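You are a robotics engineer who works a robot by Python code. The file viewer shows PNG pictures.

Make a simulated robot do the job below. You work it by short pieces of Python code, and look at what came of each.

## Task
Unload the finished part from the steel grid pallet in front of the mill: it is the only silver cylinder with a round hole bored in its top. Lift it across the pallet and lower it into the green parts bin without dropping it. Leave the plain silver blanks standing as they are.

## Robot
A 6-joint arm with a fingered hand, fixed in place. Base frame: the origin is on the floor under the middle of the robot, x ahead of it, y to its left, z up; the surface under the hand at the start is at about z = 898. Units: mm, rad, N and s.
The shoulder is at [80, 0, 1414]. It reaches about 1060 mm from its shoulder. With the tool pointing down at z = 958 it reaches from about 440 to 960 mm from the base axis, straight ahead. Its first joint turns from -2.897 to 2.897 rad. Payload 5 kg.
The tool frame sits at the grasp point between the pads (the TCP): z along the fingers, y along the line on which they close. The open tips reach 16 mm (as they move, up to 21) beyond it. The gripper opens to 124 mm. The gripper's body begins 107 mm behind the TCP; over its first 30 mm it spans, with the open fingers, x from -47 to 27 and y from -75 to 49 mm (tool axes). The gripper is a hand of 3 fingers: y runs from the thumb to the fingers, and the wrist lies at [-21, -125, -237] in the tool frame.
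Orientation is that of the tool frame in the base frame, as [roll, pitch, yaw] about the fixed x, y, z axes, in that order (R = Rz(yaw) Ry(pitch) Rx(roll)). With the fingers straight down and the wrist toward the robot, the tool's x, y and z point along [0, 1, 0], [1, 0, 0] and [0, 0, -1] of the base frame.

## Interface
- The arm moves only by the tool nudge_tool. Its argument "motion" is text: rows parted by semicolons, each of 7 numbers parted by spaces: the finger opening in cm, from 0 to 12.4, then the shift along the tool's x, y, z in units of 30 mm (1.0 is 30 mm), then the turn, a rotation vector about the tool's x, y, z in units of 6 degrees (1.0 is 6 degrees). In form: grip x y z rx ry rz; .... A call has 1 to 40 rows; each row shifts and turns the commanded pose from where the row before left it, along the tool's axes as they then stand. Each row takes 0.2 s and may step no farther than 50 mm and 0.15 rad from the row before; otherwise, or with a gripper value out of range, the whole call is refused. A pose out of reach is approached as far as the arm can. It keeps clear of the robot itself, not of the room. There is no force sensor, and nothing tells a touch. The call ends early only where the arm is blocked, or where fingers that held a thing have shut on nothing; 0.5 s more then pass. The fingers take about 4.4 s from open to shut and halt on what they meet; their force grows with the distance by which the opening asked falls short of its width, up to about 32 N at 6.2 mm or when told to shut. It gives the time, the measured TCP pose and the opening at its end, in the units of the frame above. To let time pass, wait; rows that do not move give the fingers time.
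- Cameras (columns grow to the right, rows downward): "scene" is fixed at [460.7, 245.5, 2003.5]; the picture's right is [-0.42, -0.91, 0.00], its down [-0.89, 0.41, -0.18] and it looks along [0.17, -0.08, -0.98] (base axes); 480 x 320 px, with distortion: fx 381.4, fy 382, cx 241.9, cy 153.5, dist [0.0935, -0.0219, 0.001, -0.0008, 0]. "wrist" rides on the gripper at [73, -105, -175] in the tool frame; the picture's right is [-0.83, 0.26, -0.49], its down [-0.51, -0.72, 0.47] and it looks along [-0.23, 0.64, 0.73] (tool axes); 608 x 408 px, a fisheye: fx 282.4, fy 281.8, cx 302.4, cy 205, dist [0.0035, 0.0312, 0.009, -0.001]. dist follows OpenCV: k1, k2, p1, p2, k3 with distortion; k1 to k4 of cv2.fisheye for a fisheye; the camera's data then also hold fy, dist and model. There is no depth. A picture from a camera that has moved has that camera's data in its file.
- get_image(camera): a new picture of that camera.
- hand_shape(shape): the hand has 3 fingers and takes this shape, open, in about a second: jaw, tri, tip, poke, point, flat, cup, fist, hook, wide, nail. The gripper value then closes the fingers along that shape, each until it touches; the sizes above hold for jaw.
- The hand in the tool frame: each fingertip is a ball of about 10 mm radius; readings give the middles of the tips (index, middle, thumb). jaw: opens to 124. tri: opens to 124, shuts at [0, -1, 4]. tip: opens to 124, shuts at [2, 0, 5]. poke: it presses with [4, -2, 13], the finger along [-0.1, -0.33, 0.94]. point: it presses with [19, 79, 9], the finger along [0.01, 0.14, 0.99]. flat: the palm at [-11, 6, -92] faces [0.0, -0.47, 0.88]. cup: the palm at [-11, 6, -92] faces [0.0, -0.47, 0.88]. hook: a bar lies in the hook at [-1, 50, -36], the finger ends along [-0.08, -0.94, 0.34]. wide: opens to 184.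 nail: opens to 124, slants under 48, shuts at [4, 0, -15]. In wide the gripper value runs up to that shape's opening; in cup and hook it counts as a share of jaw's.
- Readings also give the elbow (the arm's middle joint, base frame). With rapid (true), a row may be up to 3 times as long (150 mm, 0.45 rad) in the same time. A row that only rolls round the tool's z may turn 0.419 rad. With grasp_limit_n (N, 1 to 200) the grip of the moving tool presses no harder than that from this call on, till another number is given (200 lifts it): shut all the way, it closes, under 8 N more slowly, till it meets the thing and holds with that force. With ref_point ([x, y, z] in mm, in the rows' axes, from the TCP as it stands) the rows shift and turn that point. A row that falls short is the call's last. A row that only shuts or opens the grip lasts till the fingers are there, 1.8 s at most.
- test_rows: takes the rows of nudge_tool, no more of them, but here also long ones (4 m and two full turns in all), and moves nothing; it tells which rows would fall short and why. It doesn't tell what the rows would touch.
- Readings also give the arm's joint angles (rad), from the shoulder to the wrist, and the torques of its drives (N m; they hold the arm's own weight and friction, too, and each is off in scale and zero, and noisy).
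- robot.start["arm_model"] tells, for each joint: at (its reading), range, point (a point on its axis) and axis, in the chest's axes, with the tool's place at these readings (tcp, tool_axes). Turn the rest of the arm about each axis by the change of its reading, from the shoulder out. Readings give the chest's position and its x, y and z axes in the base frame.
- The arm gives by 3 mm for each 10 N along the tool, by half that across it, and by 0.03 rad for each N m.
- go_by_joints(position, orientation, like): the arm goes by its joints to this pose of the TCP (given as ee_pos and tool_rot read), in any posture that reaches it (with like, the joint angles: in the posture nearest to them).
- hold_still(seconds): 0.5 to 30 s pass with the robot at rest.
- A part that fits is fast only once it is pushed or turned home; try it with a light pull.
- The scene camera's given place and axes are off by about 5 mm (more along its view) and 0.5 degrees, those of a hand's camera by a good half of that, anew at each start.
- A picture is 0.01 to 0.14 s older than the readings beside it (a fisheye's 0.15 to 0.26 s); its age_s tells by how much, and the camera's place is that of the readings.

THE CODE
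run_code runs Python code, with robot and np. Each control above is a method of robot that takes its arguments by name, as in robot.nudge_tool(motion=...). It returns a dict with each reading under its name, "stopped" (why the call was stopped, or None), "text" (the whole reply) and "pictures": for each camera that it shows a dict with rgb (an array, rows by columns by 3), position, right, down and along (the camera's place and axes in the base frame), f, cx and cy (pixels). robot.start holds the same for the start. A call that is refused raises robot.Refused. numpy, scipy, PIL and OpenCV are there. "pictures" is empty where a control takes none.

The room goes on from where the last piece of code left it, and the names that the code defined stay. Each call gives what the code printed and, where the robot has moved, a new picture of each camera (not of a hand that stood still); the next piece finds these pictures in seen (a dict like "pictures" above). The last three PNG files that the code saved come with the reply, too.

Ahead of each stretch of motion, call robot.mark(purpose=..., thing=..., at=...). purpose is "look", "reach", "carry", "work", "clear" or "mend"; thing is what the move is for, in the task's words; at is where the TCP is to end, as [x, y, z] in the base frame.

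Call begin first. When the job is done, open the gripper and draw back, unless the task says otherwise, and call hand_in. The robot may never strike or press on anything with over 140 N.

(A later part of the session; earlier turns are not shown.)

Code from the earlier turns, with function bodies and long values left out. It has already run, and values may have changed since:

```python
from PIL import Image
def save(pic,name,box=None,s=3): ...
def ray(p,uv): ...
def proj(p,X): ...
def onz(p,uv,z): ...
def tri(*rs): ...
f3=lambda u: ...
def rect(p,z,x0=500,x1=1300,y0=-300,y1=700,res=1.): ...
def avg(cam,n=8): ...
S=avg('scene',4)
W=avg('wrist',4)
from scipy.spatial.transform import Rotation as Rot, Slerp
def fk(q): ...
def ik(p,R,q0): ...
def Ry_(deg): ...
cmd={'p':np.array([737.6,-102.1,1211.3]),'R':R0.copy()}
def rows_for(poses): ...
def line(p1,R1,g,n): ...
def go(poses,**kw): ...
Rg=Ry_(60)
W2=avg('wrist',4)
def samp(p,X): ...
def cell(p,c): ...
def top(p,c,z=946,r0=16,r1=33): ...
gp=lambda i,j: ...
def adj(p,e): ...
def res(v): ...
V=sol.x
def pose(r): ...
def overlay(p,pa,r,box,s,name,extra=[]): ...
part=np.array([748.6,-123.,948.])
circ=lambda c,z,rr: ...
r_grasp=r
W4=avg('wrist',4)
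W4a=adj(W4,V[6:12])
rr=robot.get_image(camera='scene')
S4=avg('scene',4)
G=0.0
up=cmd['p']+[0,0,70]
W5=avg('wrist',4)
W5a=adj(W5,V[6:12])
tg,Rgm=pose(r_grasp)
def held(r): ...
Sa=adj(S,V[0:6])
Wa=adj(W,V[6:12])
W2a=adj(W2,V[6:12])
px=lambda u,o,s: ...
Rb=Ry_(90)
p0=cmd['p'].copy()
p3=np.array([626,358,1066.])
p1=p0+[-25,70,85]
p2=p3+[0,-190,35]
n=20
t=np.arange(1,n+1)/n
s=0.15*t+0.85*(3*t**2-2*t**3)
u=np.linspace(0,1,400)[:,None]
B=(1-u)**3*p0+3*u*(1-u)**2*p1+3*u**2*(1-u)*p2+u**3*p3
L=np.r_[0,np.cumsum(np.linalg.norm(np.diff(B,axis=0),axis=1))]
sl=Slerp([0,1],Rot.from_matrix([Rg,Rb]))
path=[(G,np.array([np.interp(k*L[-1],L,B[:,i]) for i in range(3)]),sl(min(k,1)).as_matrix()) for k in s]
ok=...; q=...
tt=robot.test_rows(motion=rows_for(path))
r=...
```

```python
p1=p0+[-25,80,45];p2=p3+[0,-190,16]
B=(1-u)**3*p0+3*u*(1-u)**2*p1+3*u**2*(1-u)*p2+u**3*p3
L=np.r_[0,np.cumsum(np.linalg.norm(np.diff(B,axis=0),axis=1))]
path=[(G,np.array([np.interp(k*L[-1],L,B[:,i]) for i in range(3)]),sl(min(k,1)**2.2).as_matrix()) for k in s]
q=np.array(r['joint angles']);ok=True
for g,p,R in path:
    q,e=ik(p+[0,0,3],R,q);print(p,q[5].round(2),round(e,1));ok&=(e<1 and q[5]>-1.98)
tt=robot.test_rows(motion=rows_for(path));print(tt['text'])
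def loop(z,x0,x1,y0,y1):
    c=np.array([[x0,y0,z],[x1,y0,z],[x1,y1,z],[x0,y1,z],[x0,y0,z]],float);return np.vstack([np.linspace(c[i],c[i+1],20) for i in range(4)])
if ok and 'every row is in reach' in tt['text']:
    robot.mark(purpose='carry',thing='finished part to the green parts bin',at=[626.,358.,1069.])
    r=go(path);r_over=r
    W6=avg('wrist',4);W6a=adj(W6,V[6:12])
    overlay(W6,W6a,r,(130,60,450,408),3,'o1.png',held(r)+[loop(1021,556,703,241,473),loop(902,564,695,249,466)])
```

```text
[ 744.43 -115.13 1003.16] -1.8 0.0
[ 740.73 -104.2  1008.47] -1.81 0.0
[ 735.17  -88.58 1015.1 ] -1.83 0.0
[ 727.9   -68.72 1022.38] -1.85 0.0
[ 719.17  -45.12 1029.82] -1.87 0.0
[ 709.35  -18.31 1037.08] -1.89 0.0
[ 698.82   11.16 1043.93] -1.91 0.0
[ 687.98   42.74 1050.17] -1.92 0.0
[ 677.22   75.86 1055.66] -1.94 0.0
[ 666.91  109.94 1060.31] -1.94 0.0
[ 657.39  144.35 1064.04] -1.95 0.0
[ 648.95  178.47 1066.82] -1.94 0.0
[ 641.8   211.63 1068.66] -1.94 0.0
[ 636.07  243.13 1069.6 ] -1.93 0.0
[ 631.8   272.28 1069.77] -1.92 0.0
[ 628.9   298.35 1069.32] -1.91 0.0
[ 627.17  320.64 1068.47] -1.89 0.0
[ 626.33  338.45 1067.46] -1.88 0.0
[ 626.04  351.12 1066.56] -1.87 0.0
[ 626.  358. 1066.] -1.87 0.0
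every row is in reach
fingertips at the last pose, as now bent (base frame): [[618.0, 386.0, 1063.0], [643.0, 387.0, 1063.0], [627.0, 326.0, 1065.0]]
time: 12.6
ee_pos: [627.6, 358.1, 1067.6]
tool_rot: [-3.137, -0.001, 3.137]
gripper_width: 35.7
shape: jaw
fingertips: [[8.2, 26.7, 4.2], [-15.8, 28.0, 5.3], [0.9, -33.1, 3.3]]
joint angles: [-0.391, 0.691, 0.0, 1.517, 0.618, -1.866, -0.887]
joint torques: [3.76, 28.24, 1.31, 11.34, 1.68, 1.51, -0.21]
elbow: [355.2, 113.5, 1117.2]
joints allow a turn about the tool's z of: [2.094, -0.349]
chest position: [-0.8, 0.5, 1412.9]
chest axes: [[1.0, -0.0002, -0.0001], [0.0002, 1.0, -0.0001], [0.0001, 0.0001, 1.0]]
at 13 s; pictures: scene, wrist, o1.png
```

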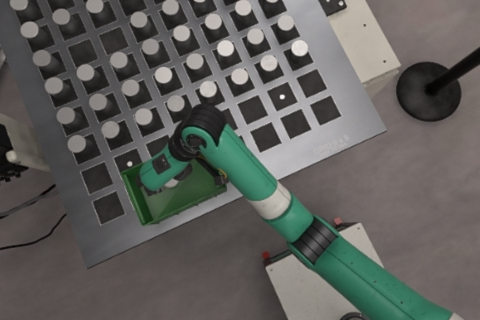

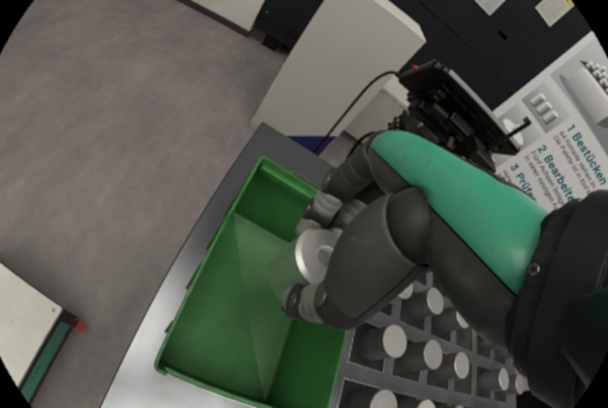

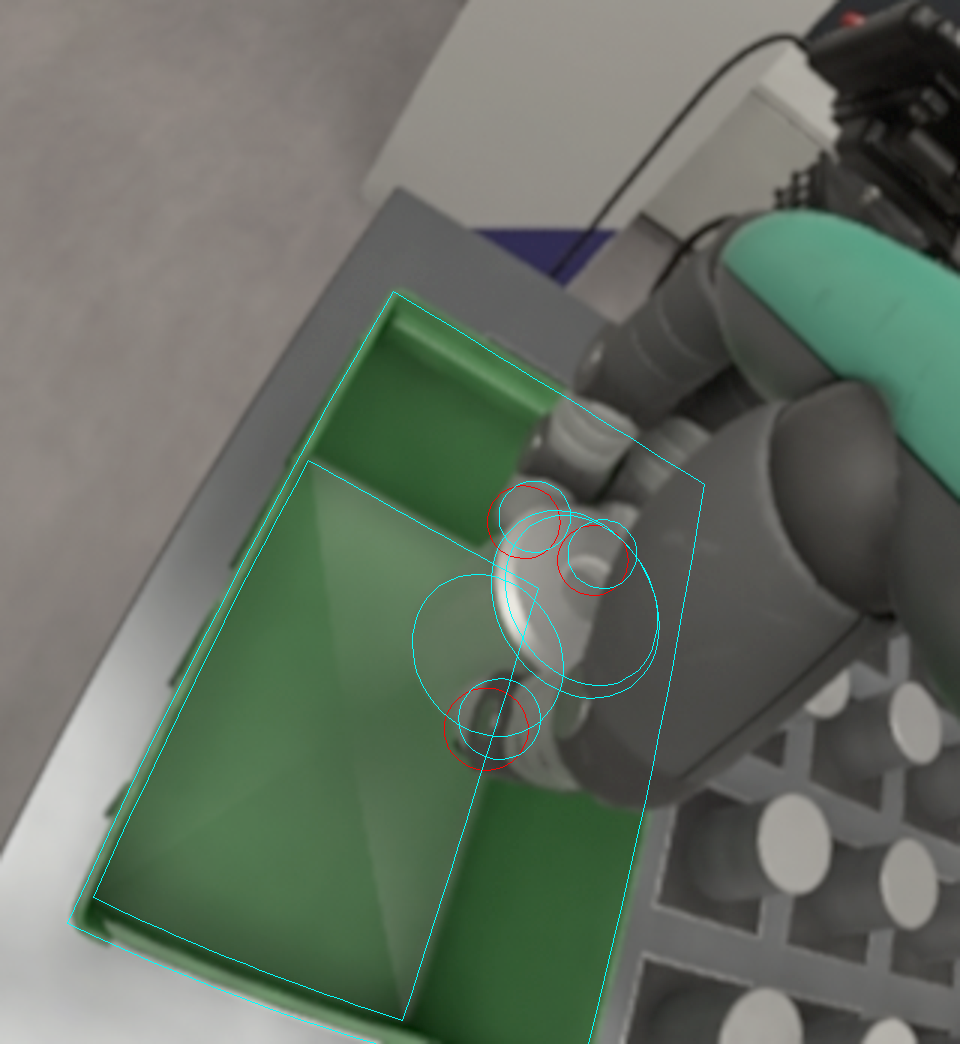

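```python
robot.mark(purpose='carry',thing='finished part into the green parts bin',at=[626.,358.,936.])
zs=[1061,1049,1031,1010,990,972,958,948,941.5,937.5,935,933]
r=go([(G,np.array([626,358,z*1.]),Rb) for z in zs]);r_down=r
W7=avg('wrist',4);W7a=adj(W7,V[6:12])
overlay(W7,W7a,r,(230,170,400,360),6,'o1.png',held(r))
overlay(W7,W7a,r,(60,0,450,408),3,'o2.png',held(r)+[loop(1021,556,703,241,473),loop(902,564,695,249,466)])
```

```text
time: 15.1
ee_pos: [627.1, 358.3, 938.0]
tool_rot: [-3.14, 0.002, 3.136]
gripper_width: 36.6
shape: jaw
fingertips: [[8.2, 26.7, 4.2], [-15.8, 27.5, 4.1], [1.6, -32.6, 3.9]]
joint angles: [-0.389, 0.565, 0.0, 1.365, 0.59, -1.634, -1.049]
joint torques: [2.18, 22.59, 0.86, 9.36, 0.86, 1.46, -0.41]
elbow: [313.3, 98.5, 1085.3]
joints allow a turn about the tool's z of: [2.793, -1.047]
chest position: [-1.1, 0.3, 1412.9]
chest axes: [[1.0, -0.0002, 0.0002], [0.0002, 1.0, 0.0001], [-0.0002, -0.0001, 1.0]]
at 15 s; pictures: scene, wrist, o1.png, o2.png
```

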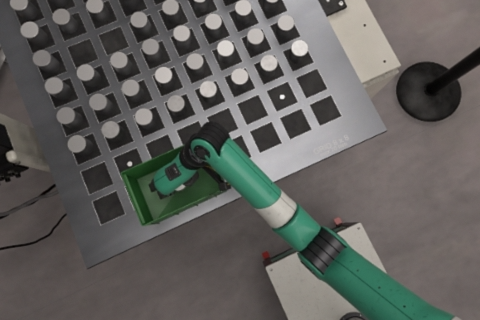

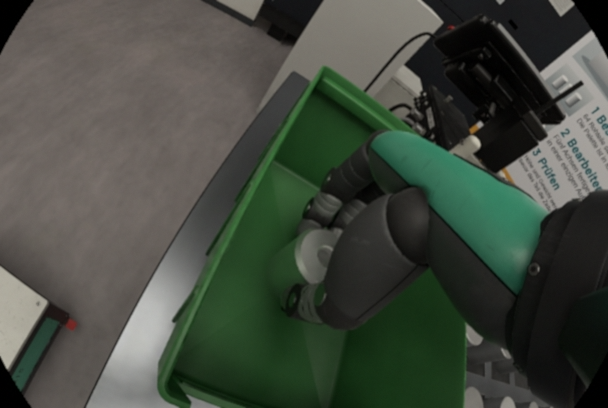

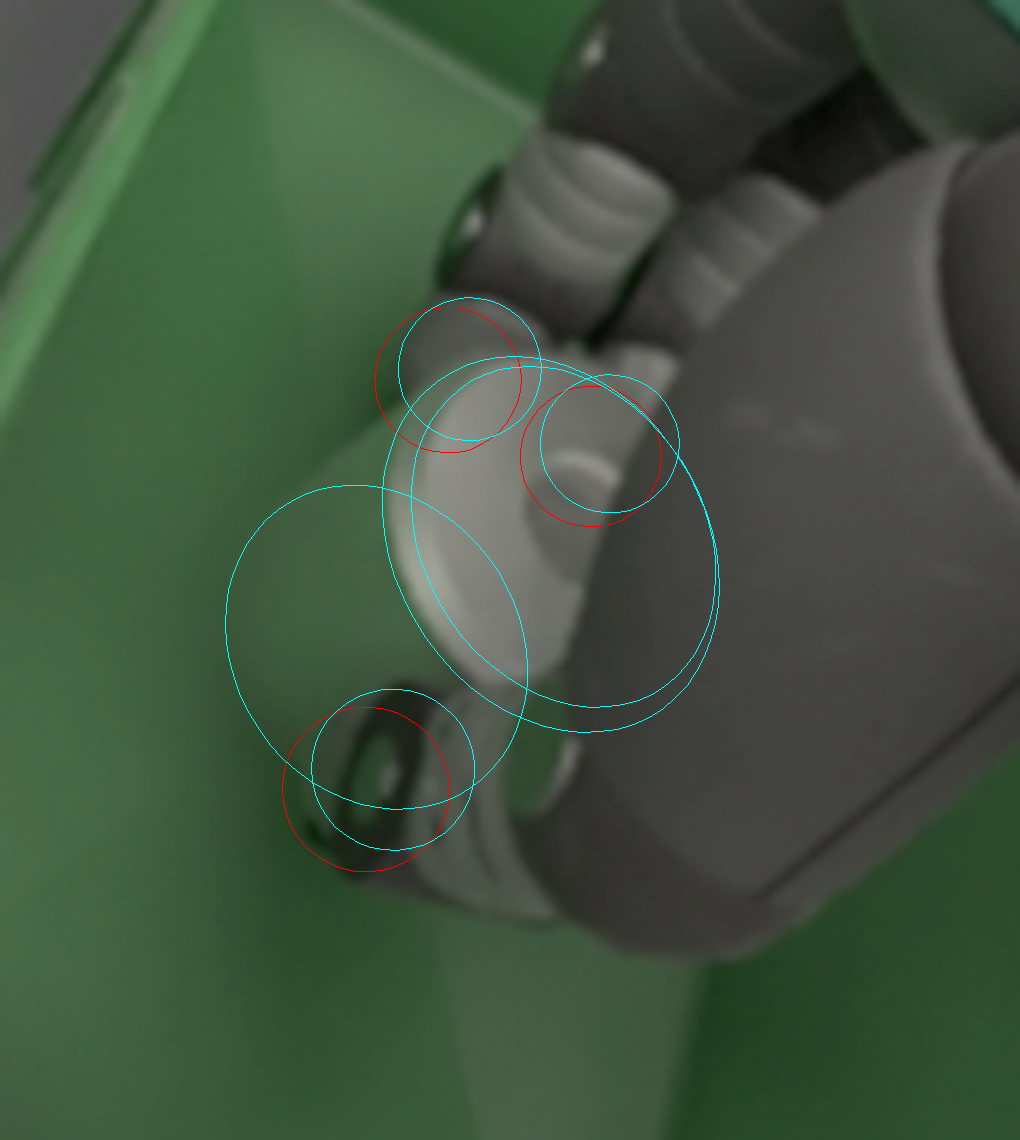

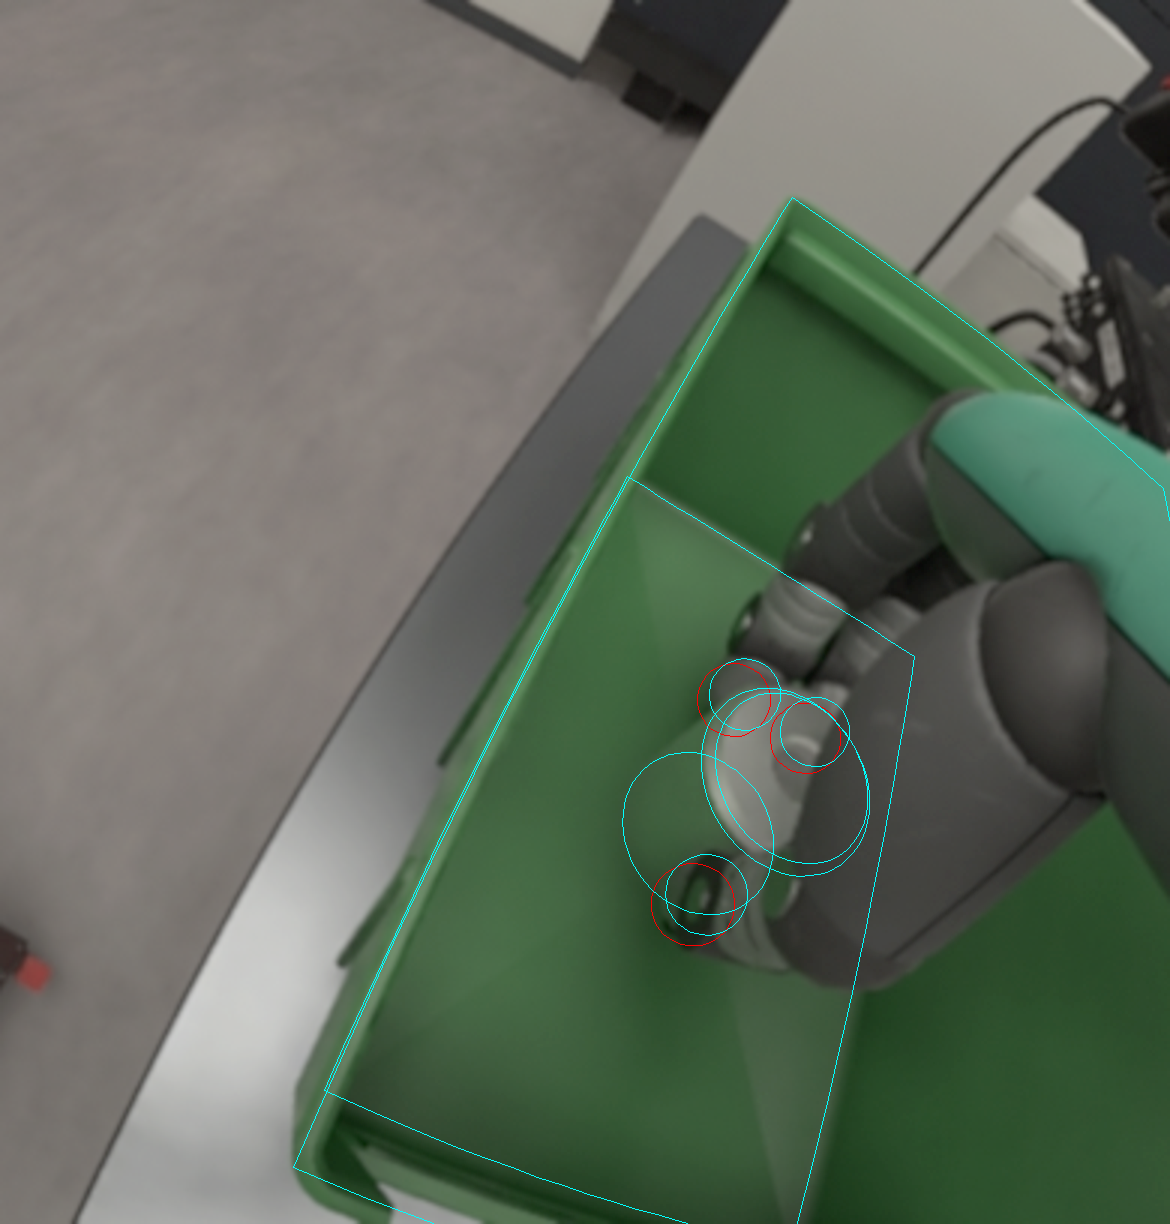

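```python
out=np.array([626,358,1115.])
print(robot.test_rows(motion=rows_for(line(out,Rb,7.6,10)))['text'])
robot.mark(purpose='clear',thing='finished part in the green parts bin',at=[626.,358.,1117.])
r=go([(7.6,cmd['p'],Rb)]*2)
if r['gripper_width']>68:
    r=go(line(out,Rb,7.6,10))
W8=avg('wrist',4);W8a=adj(W8,V[6:12]);S8=avg('scene',4)
overlay(W8,W8a,r,(130,130,400,408),4,'o1.png',held(r_down)+[loop(1021,556,703,241,473)])
save(S8,'s.png',None,3)
d=np.abs(S8['rgb'].astype(int)-S['rgb'].astype(int)).max(2)
Image.fromarray(np.clip(d*3,0,255).astype(np.uint8)).resize((1440,960)).save('d.png')
```

```text
every row is in reach
fingertips at the last pose, as now bent (base frame): [[618.0, 386.0, 1112.0], [643.0, 386.0, 1113.0], [626.0, 326.0, 1113.0]]
time: 16.9
ee_pos: [627.7, 357.5, 935.2]
tool_rot: [-3.139, 0.0, 3.136]
gripper_width: 76.7
shape: jaw
fingertips: [[9.0, 46.4, 5.1], [-15.8, 48.4, 5.3], [0.5, -49.7, 3.8]]
joint angles: [-0.391, 0.564, 0.0, 1.358, 0.588, -1.627, -1.052]
joint torques: [2.64, 26.41, 1.01, 12.65, 1.6, 1.05, -0.3]
elbow: [313.3, 98.5, 1085.3]
joints allow a turn about the tool's z of: [2.793, -1.047]
chest position: [-0.9, 0.4, 1412.9]
chest axes: [[1.0, -0.0002, 0.0], [0.0002, 1.0, 0.0], [0.0, 0.0, 1.0]]
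time: 19.3
ee_pos: [626.9, 358.4, 1115.4]
tool_rot: [-3.139, 0.002, 3.136]
gripper_width: 76.7
shape: jaw
fingertips: [[9.0, 46.4, 5.1], [-15.8, 48.4, 5.3], [0.5, -49.7, 3.8]]
joint angles: [-0.391, 0.752, 0.0, 1.546, 0.635, -1.937, -0.831]
joint torques: [2.34, 27.47, 1.68, 9.21, 1.31, 1.24, -0.12]
elbow: [370.1, 118.0, 1139.1]
joints allow a turn about the tool's z of: [1.92, -0.175]
chest position: [-0.9, 0.4, 1412.9]
chest axes: [[1.0, -0.0002, 0.0], [0.0002, 1.0, 0.0], [0.0, 0.0, 1.0]]
at 19 s; pictures: scene, wrist, o1.png, s.png, d.png
```

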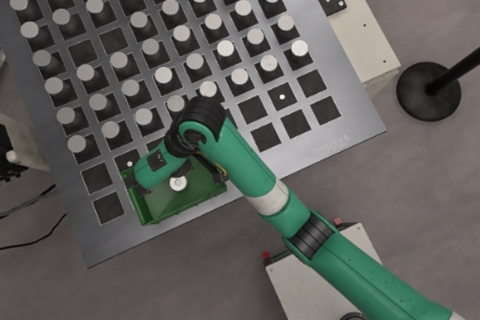

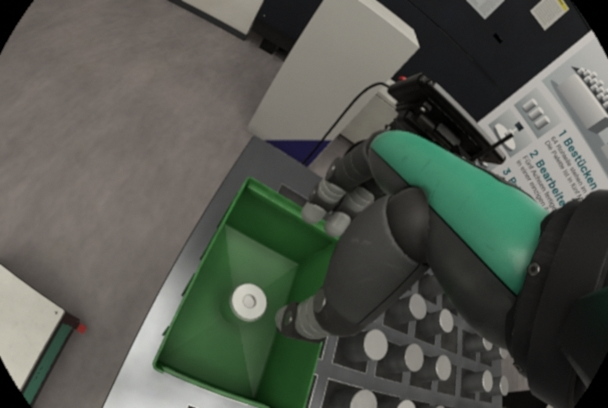

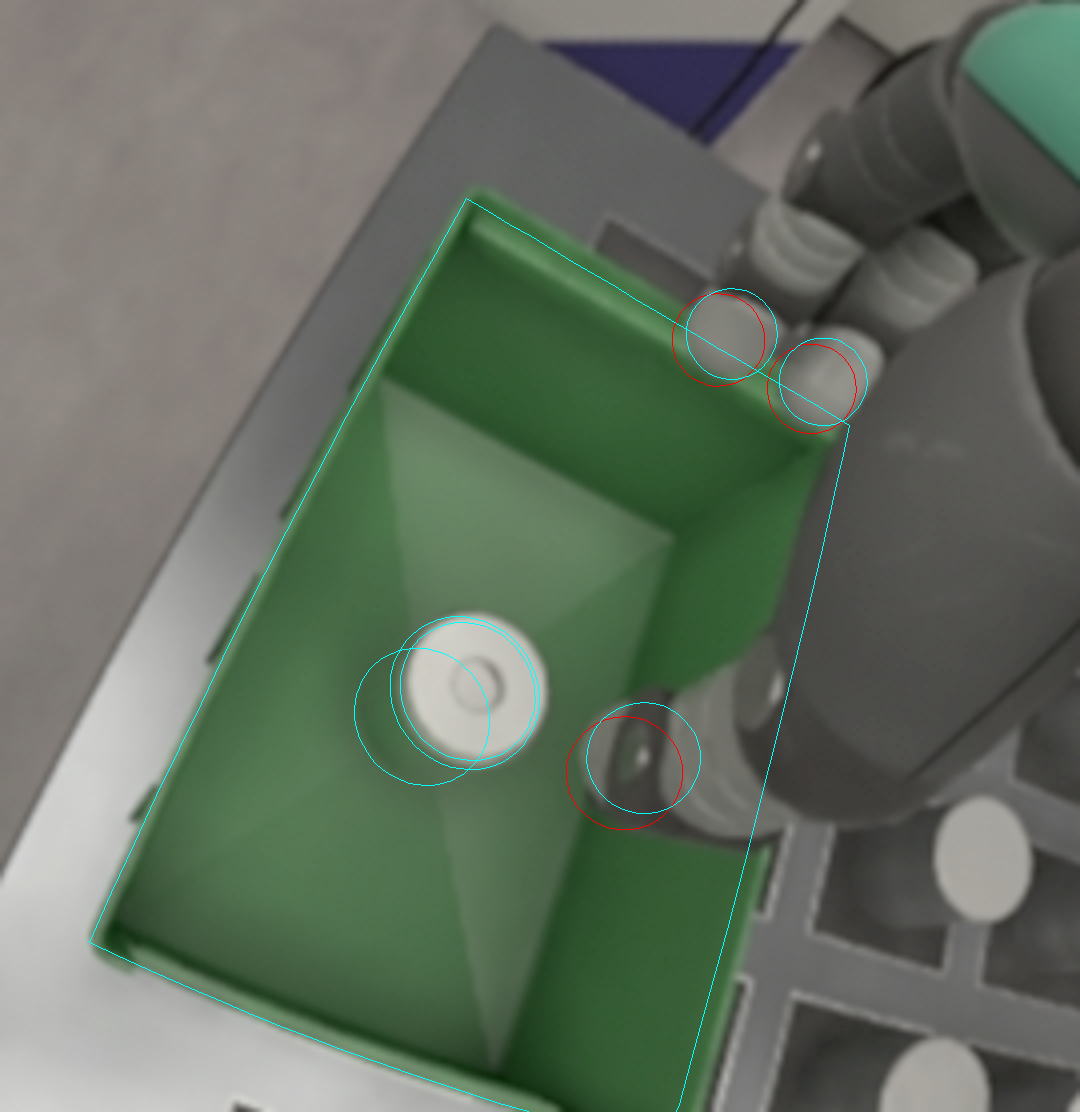

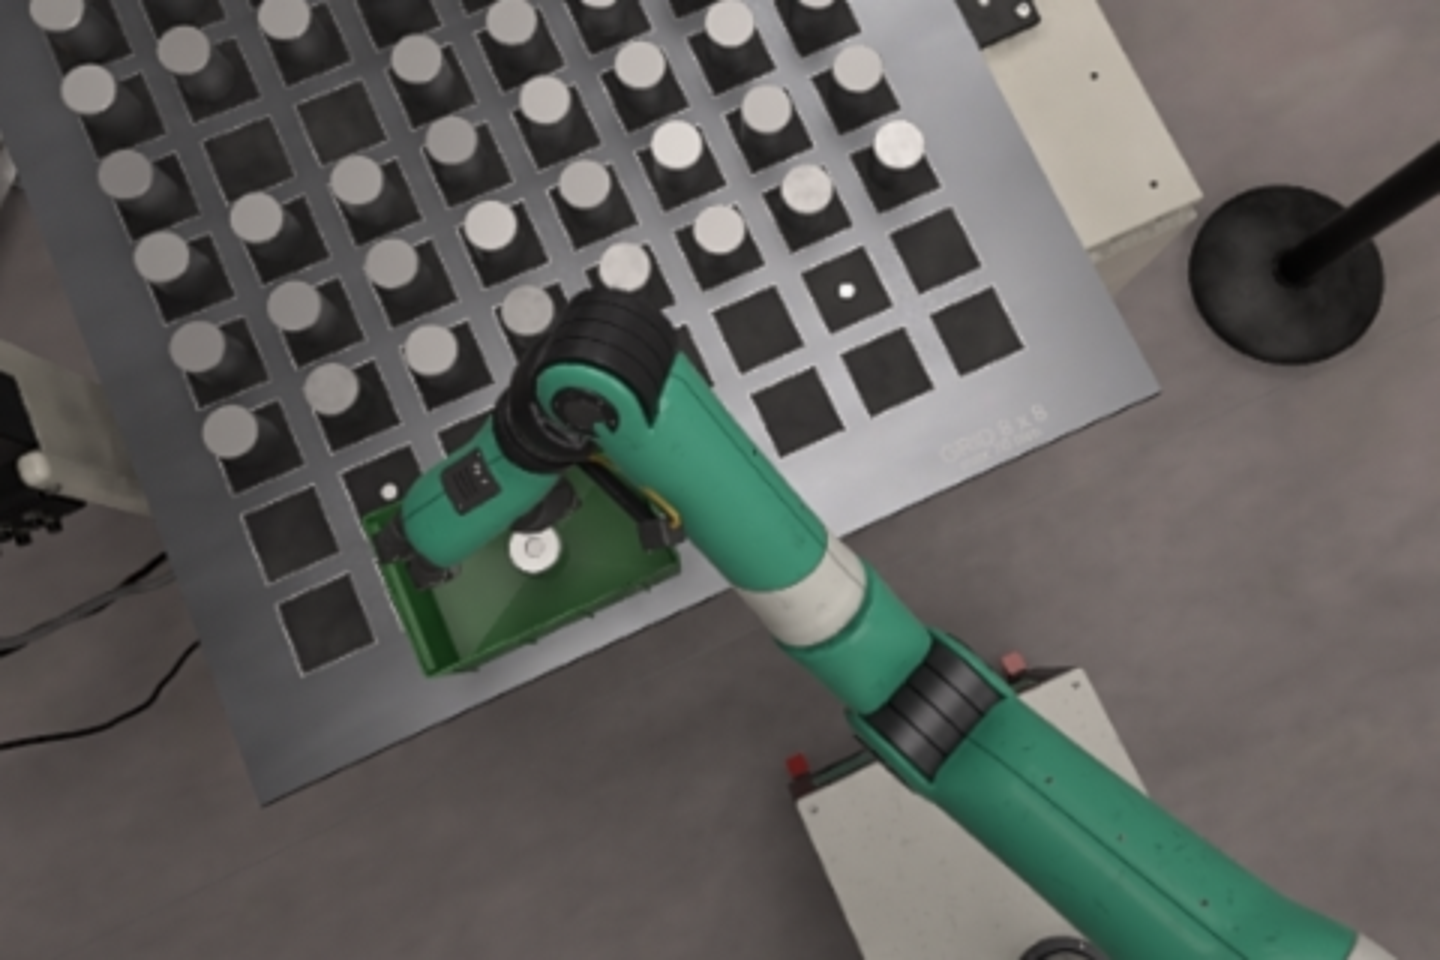

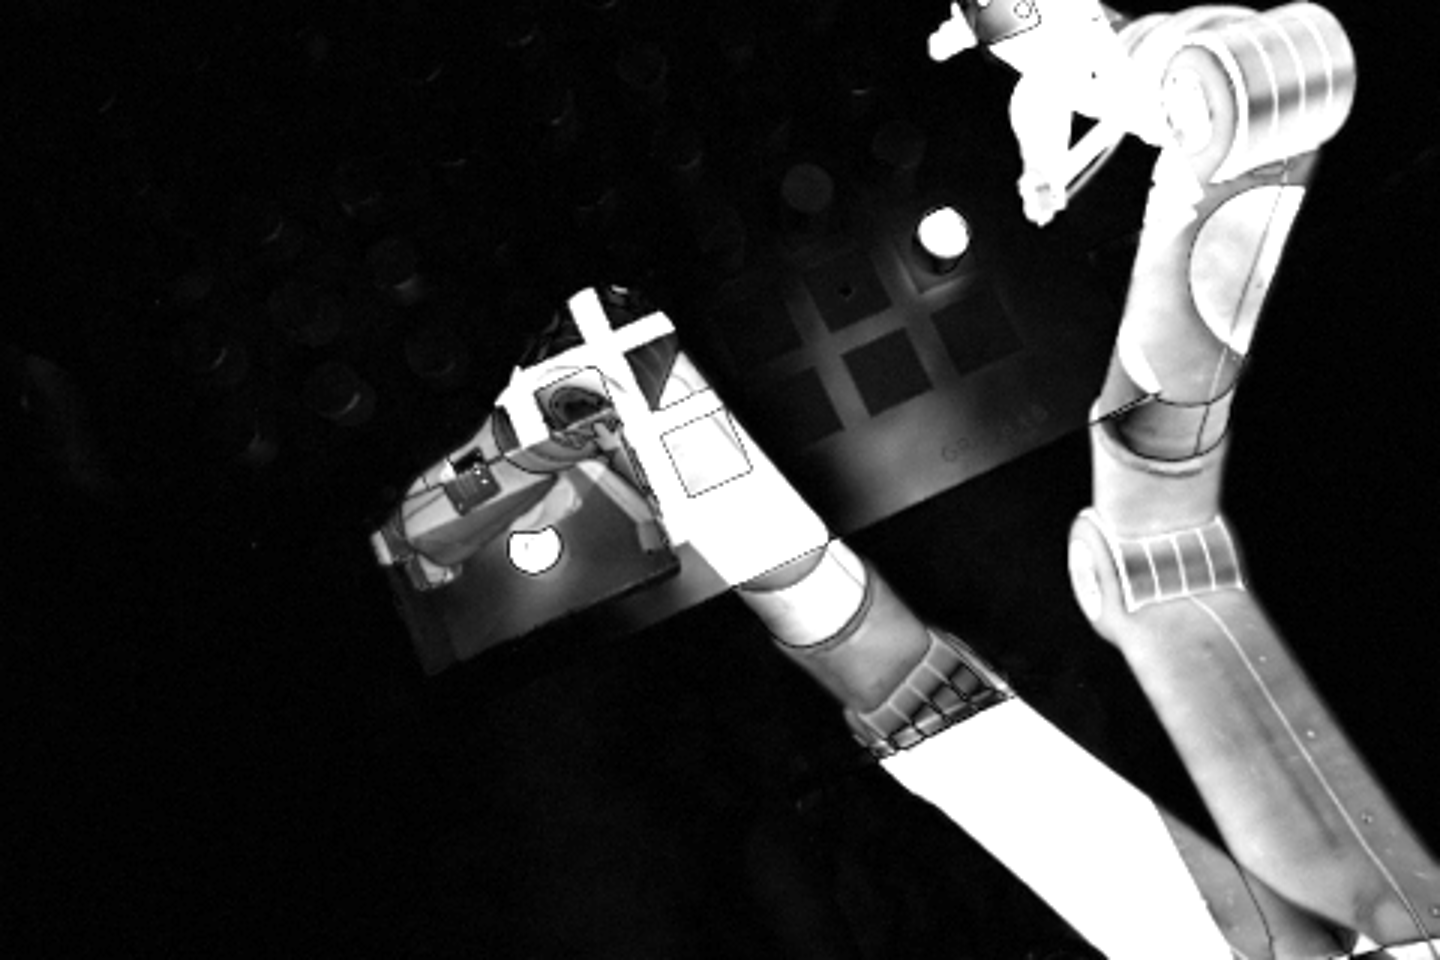

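Request:
hand_in()

```text
Handed in.
```

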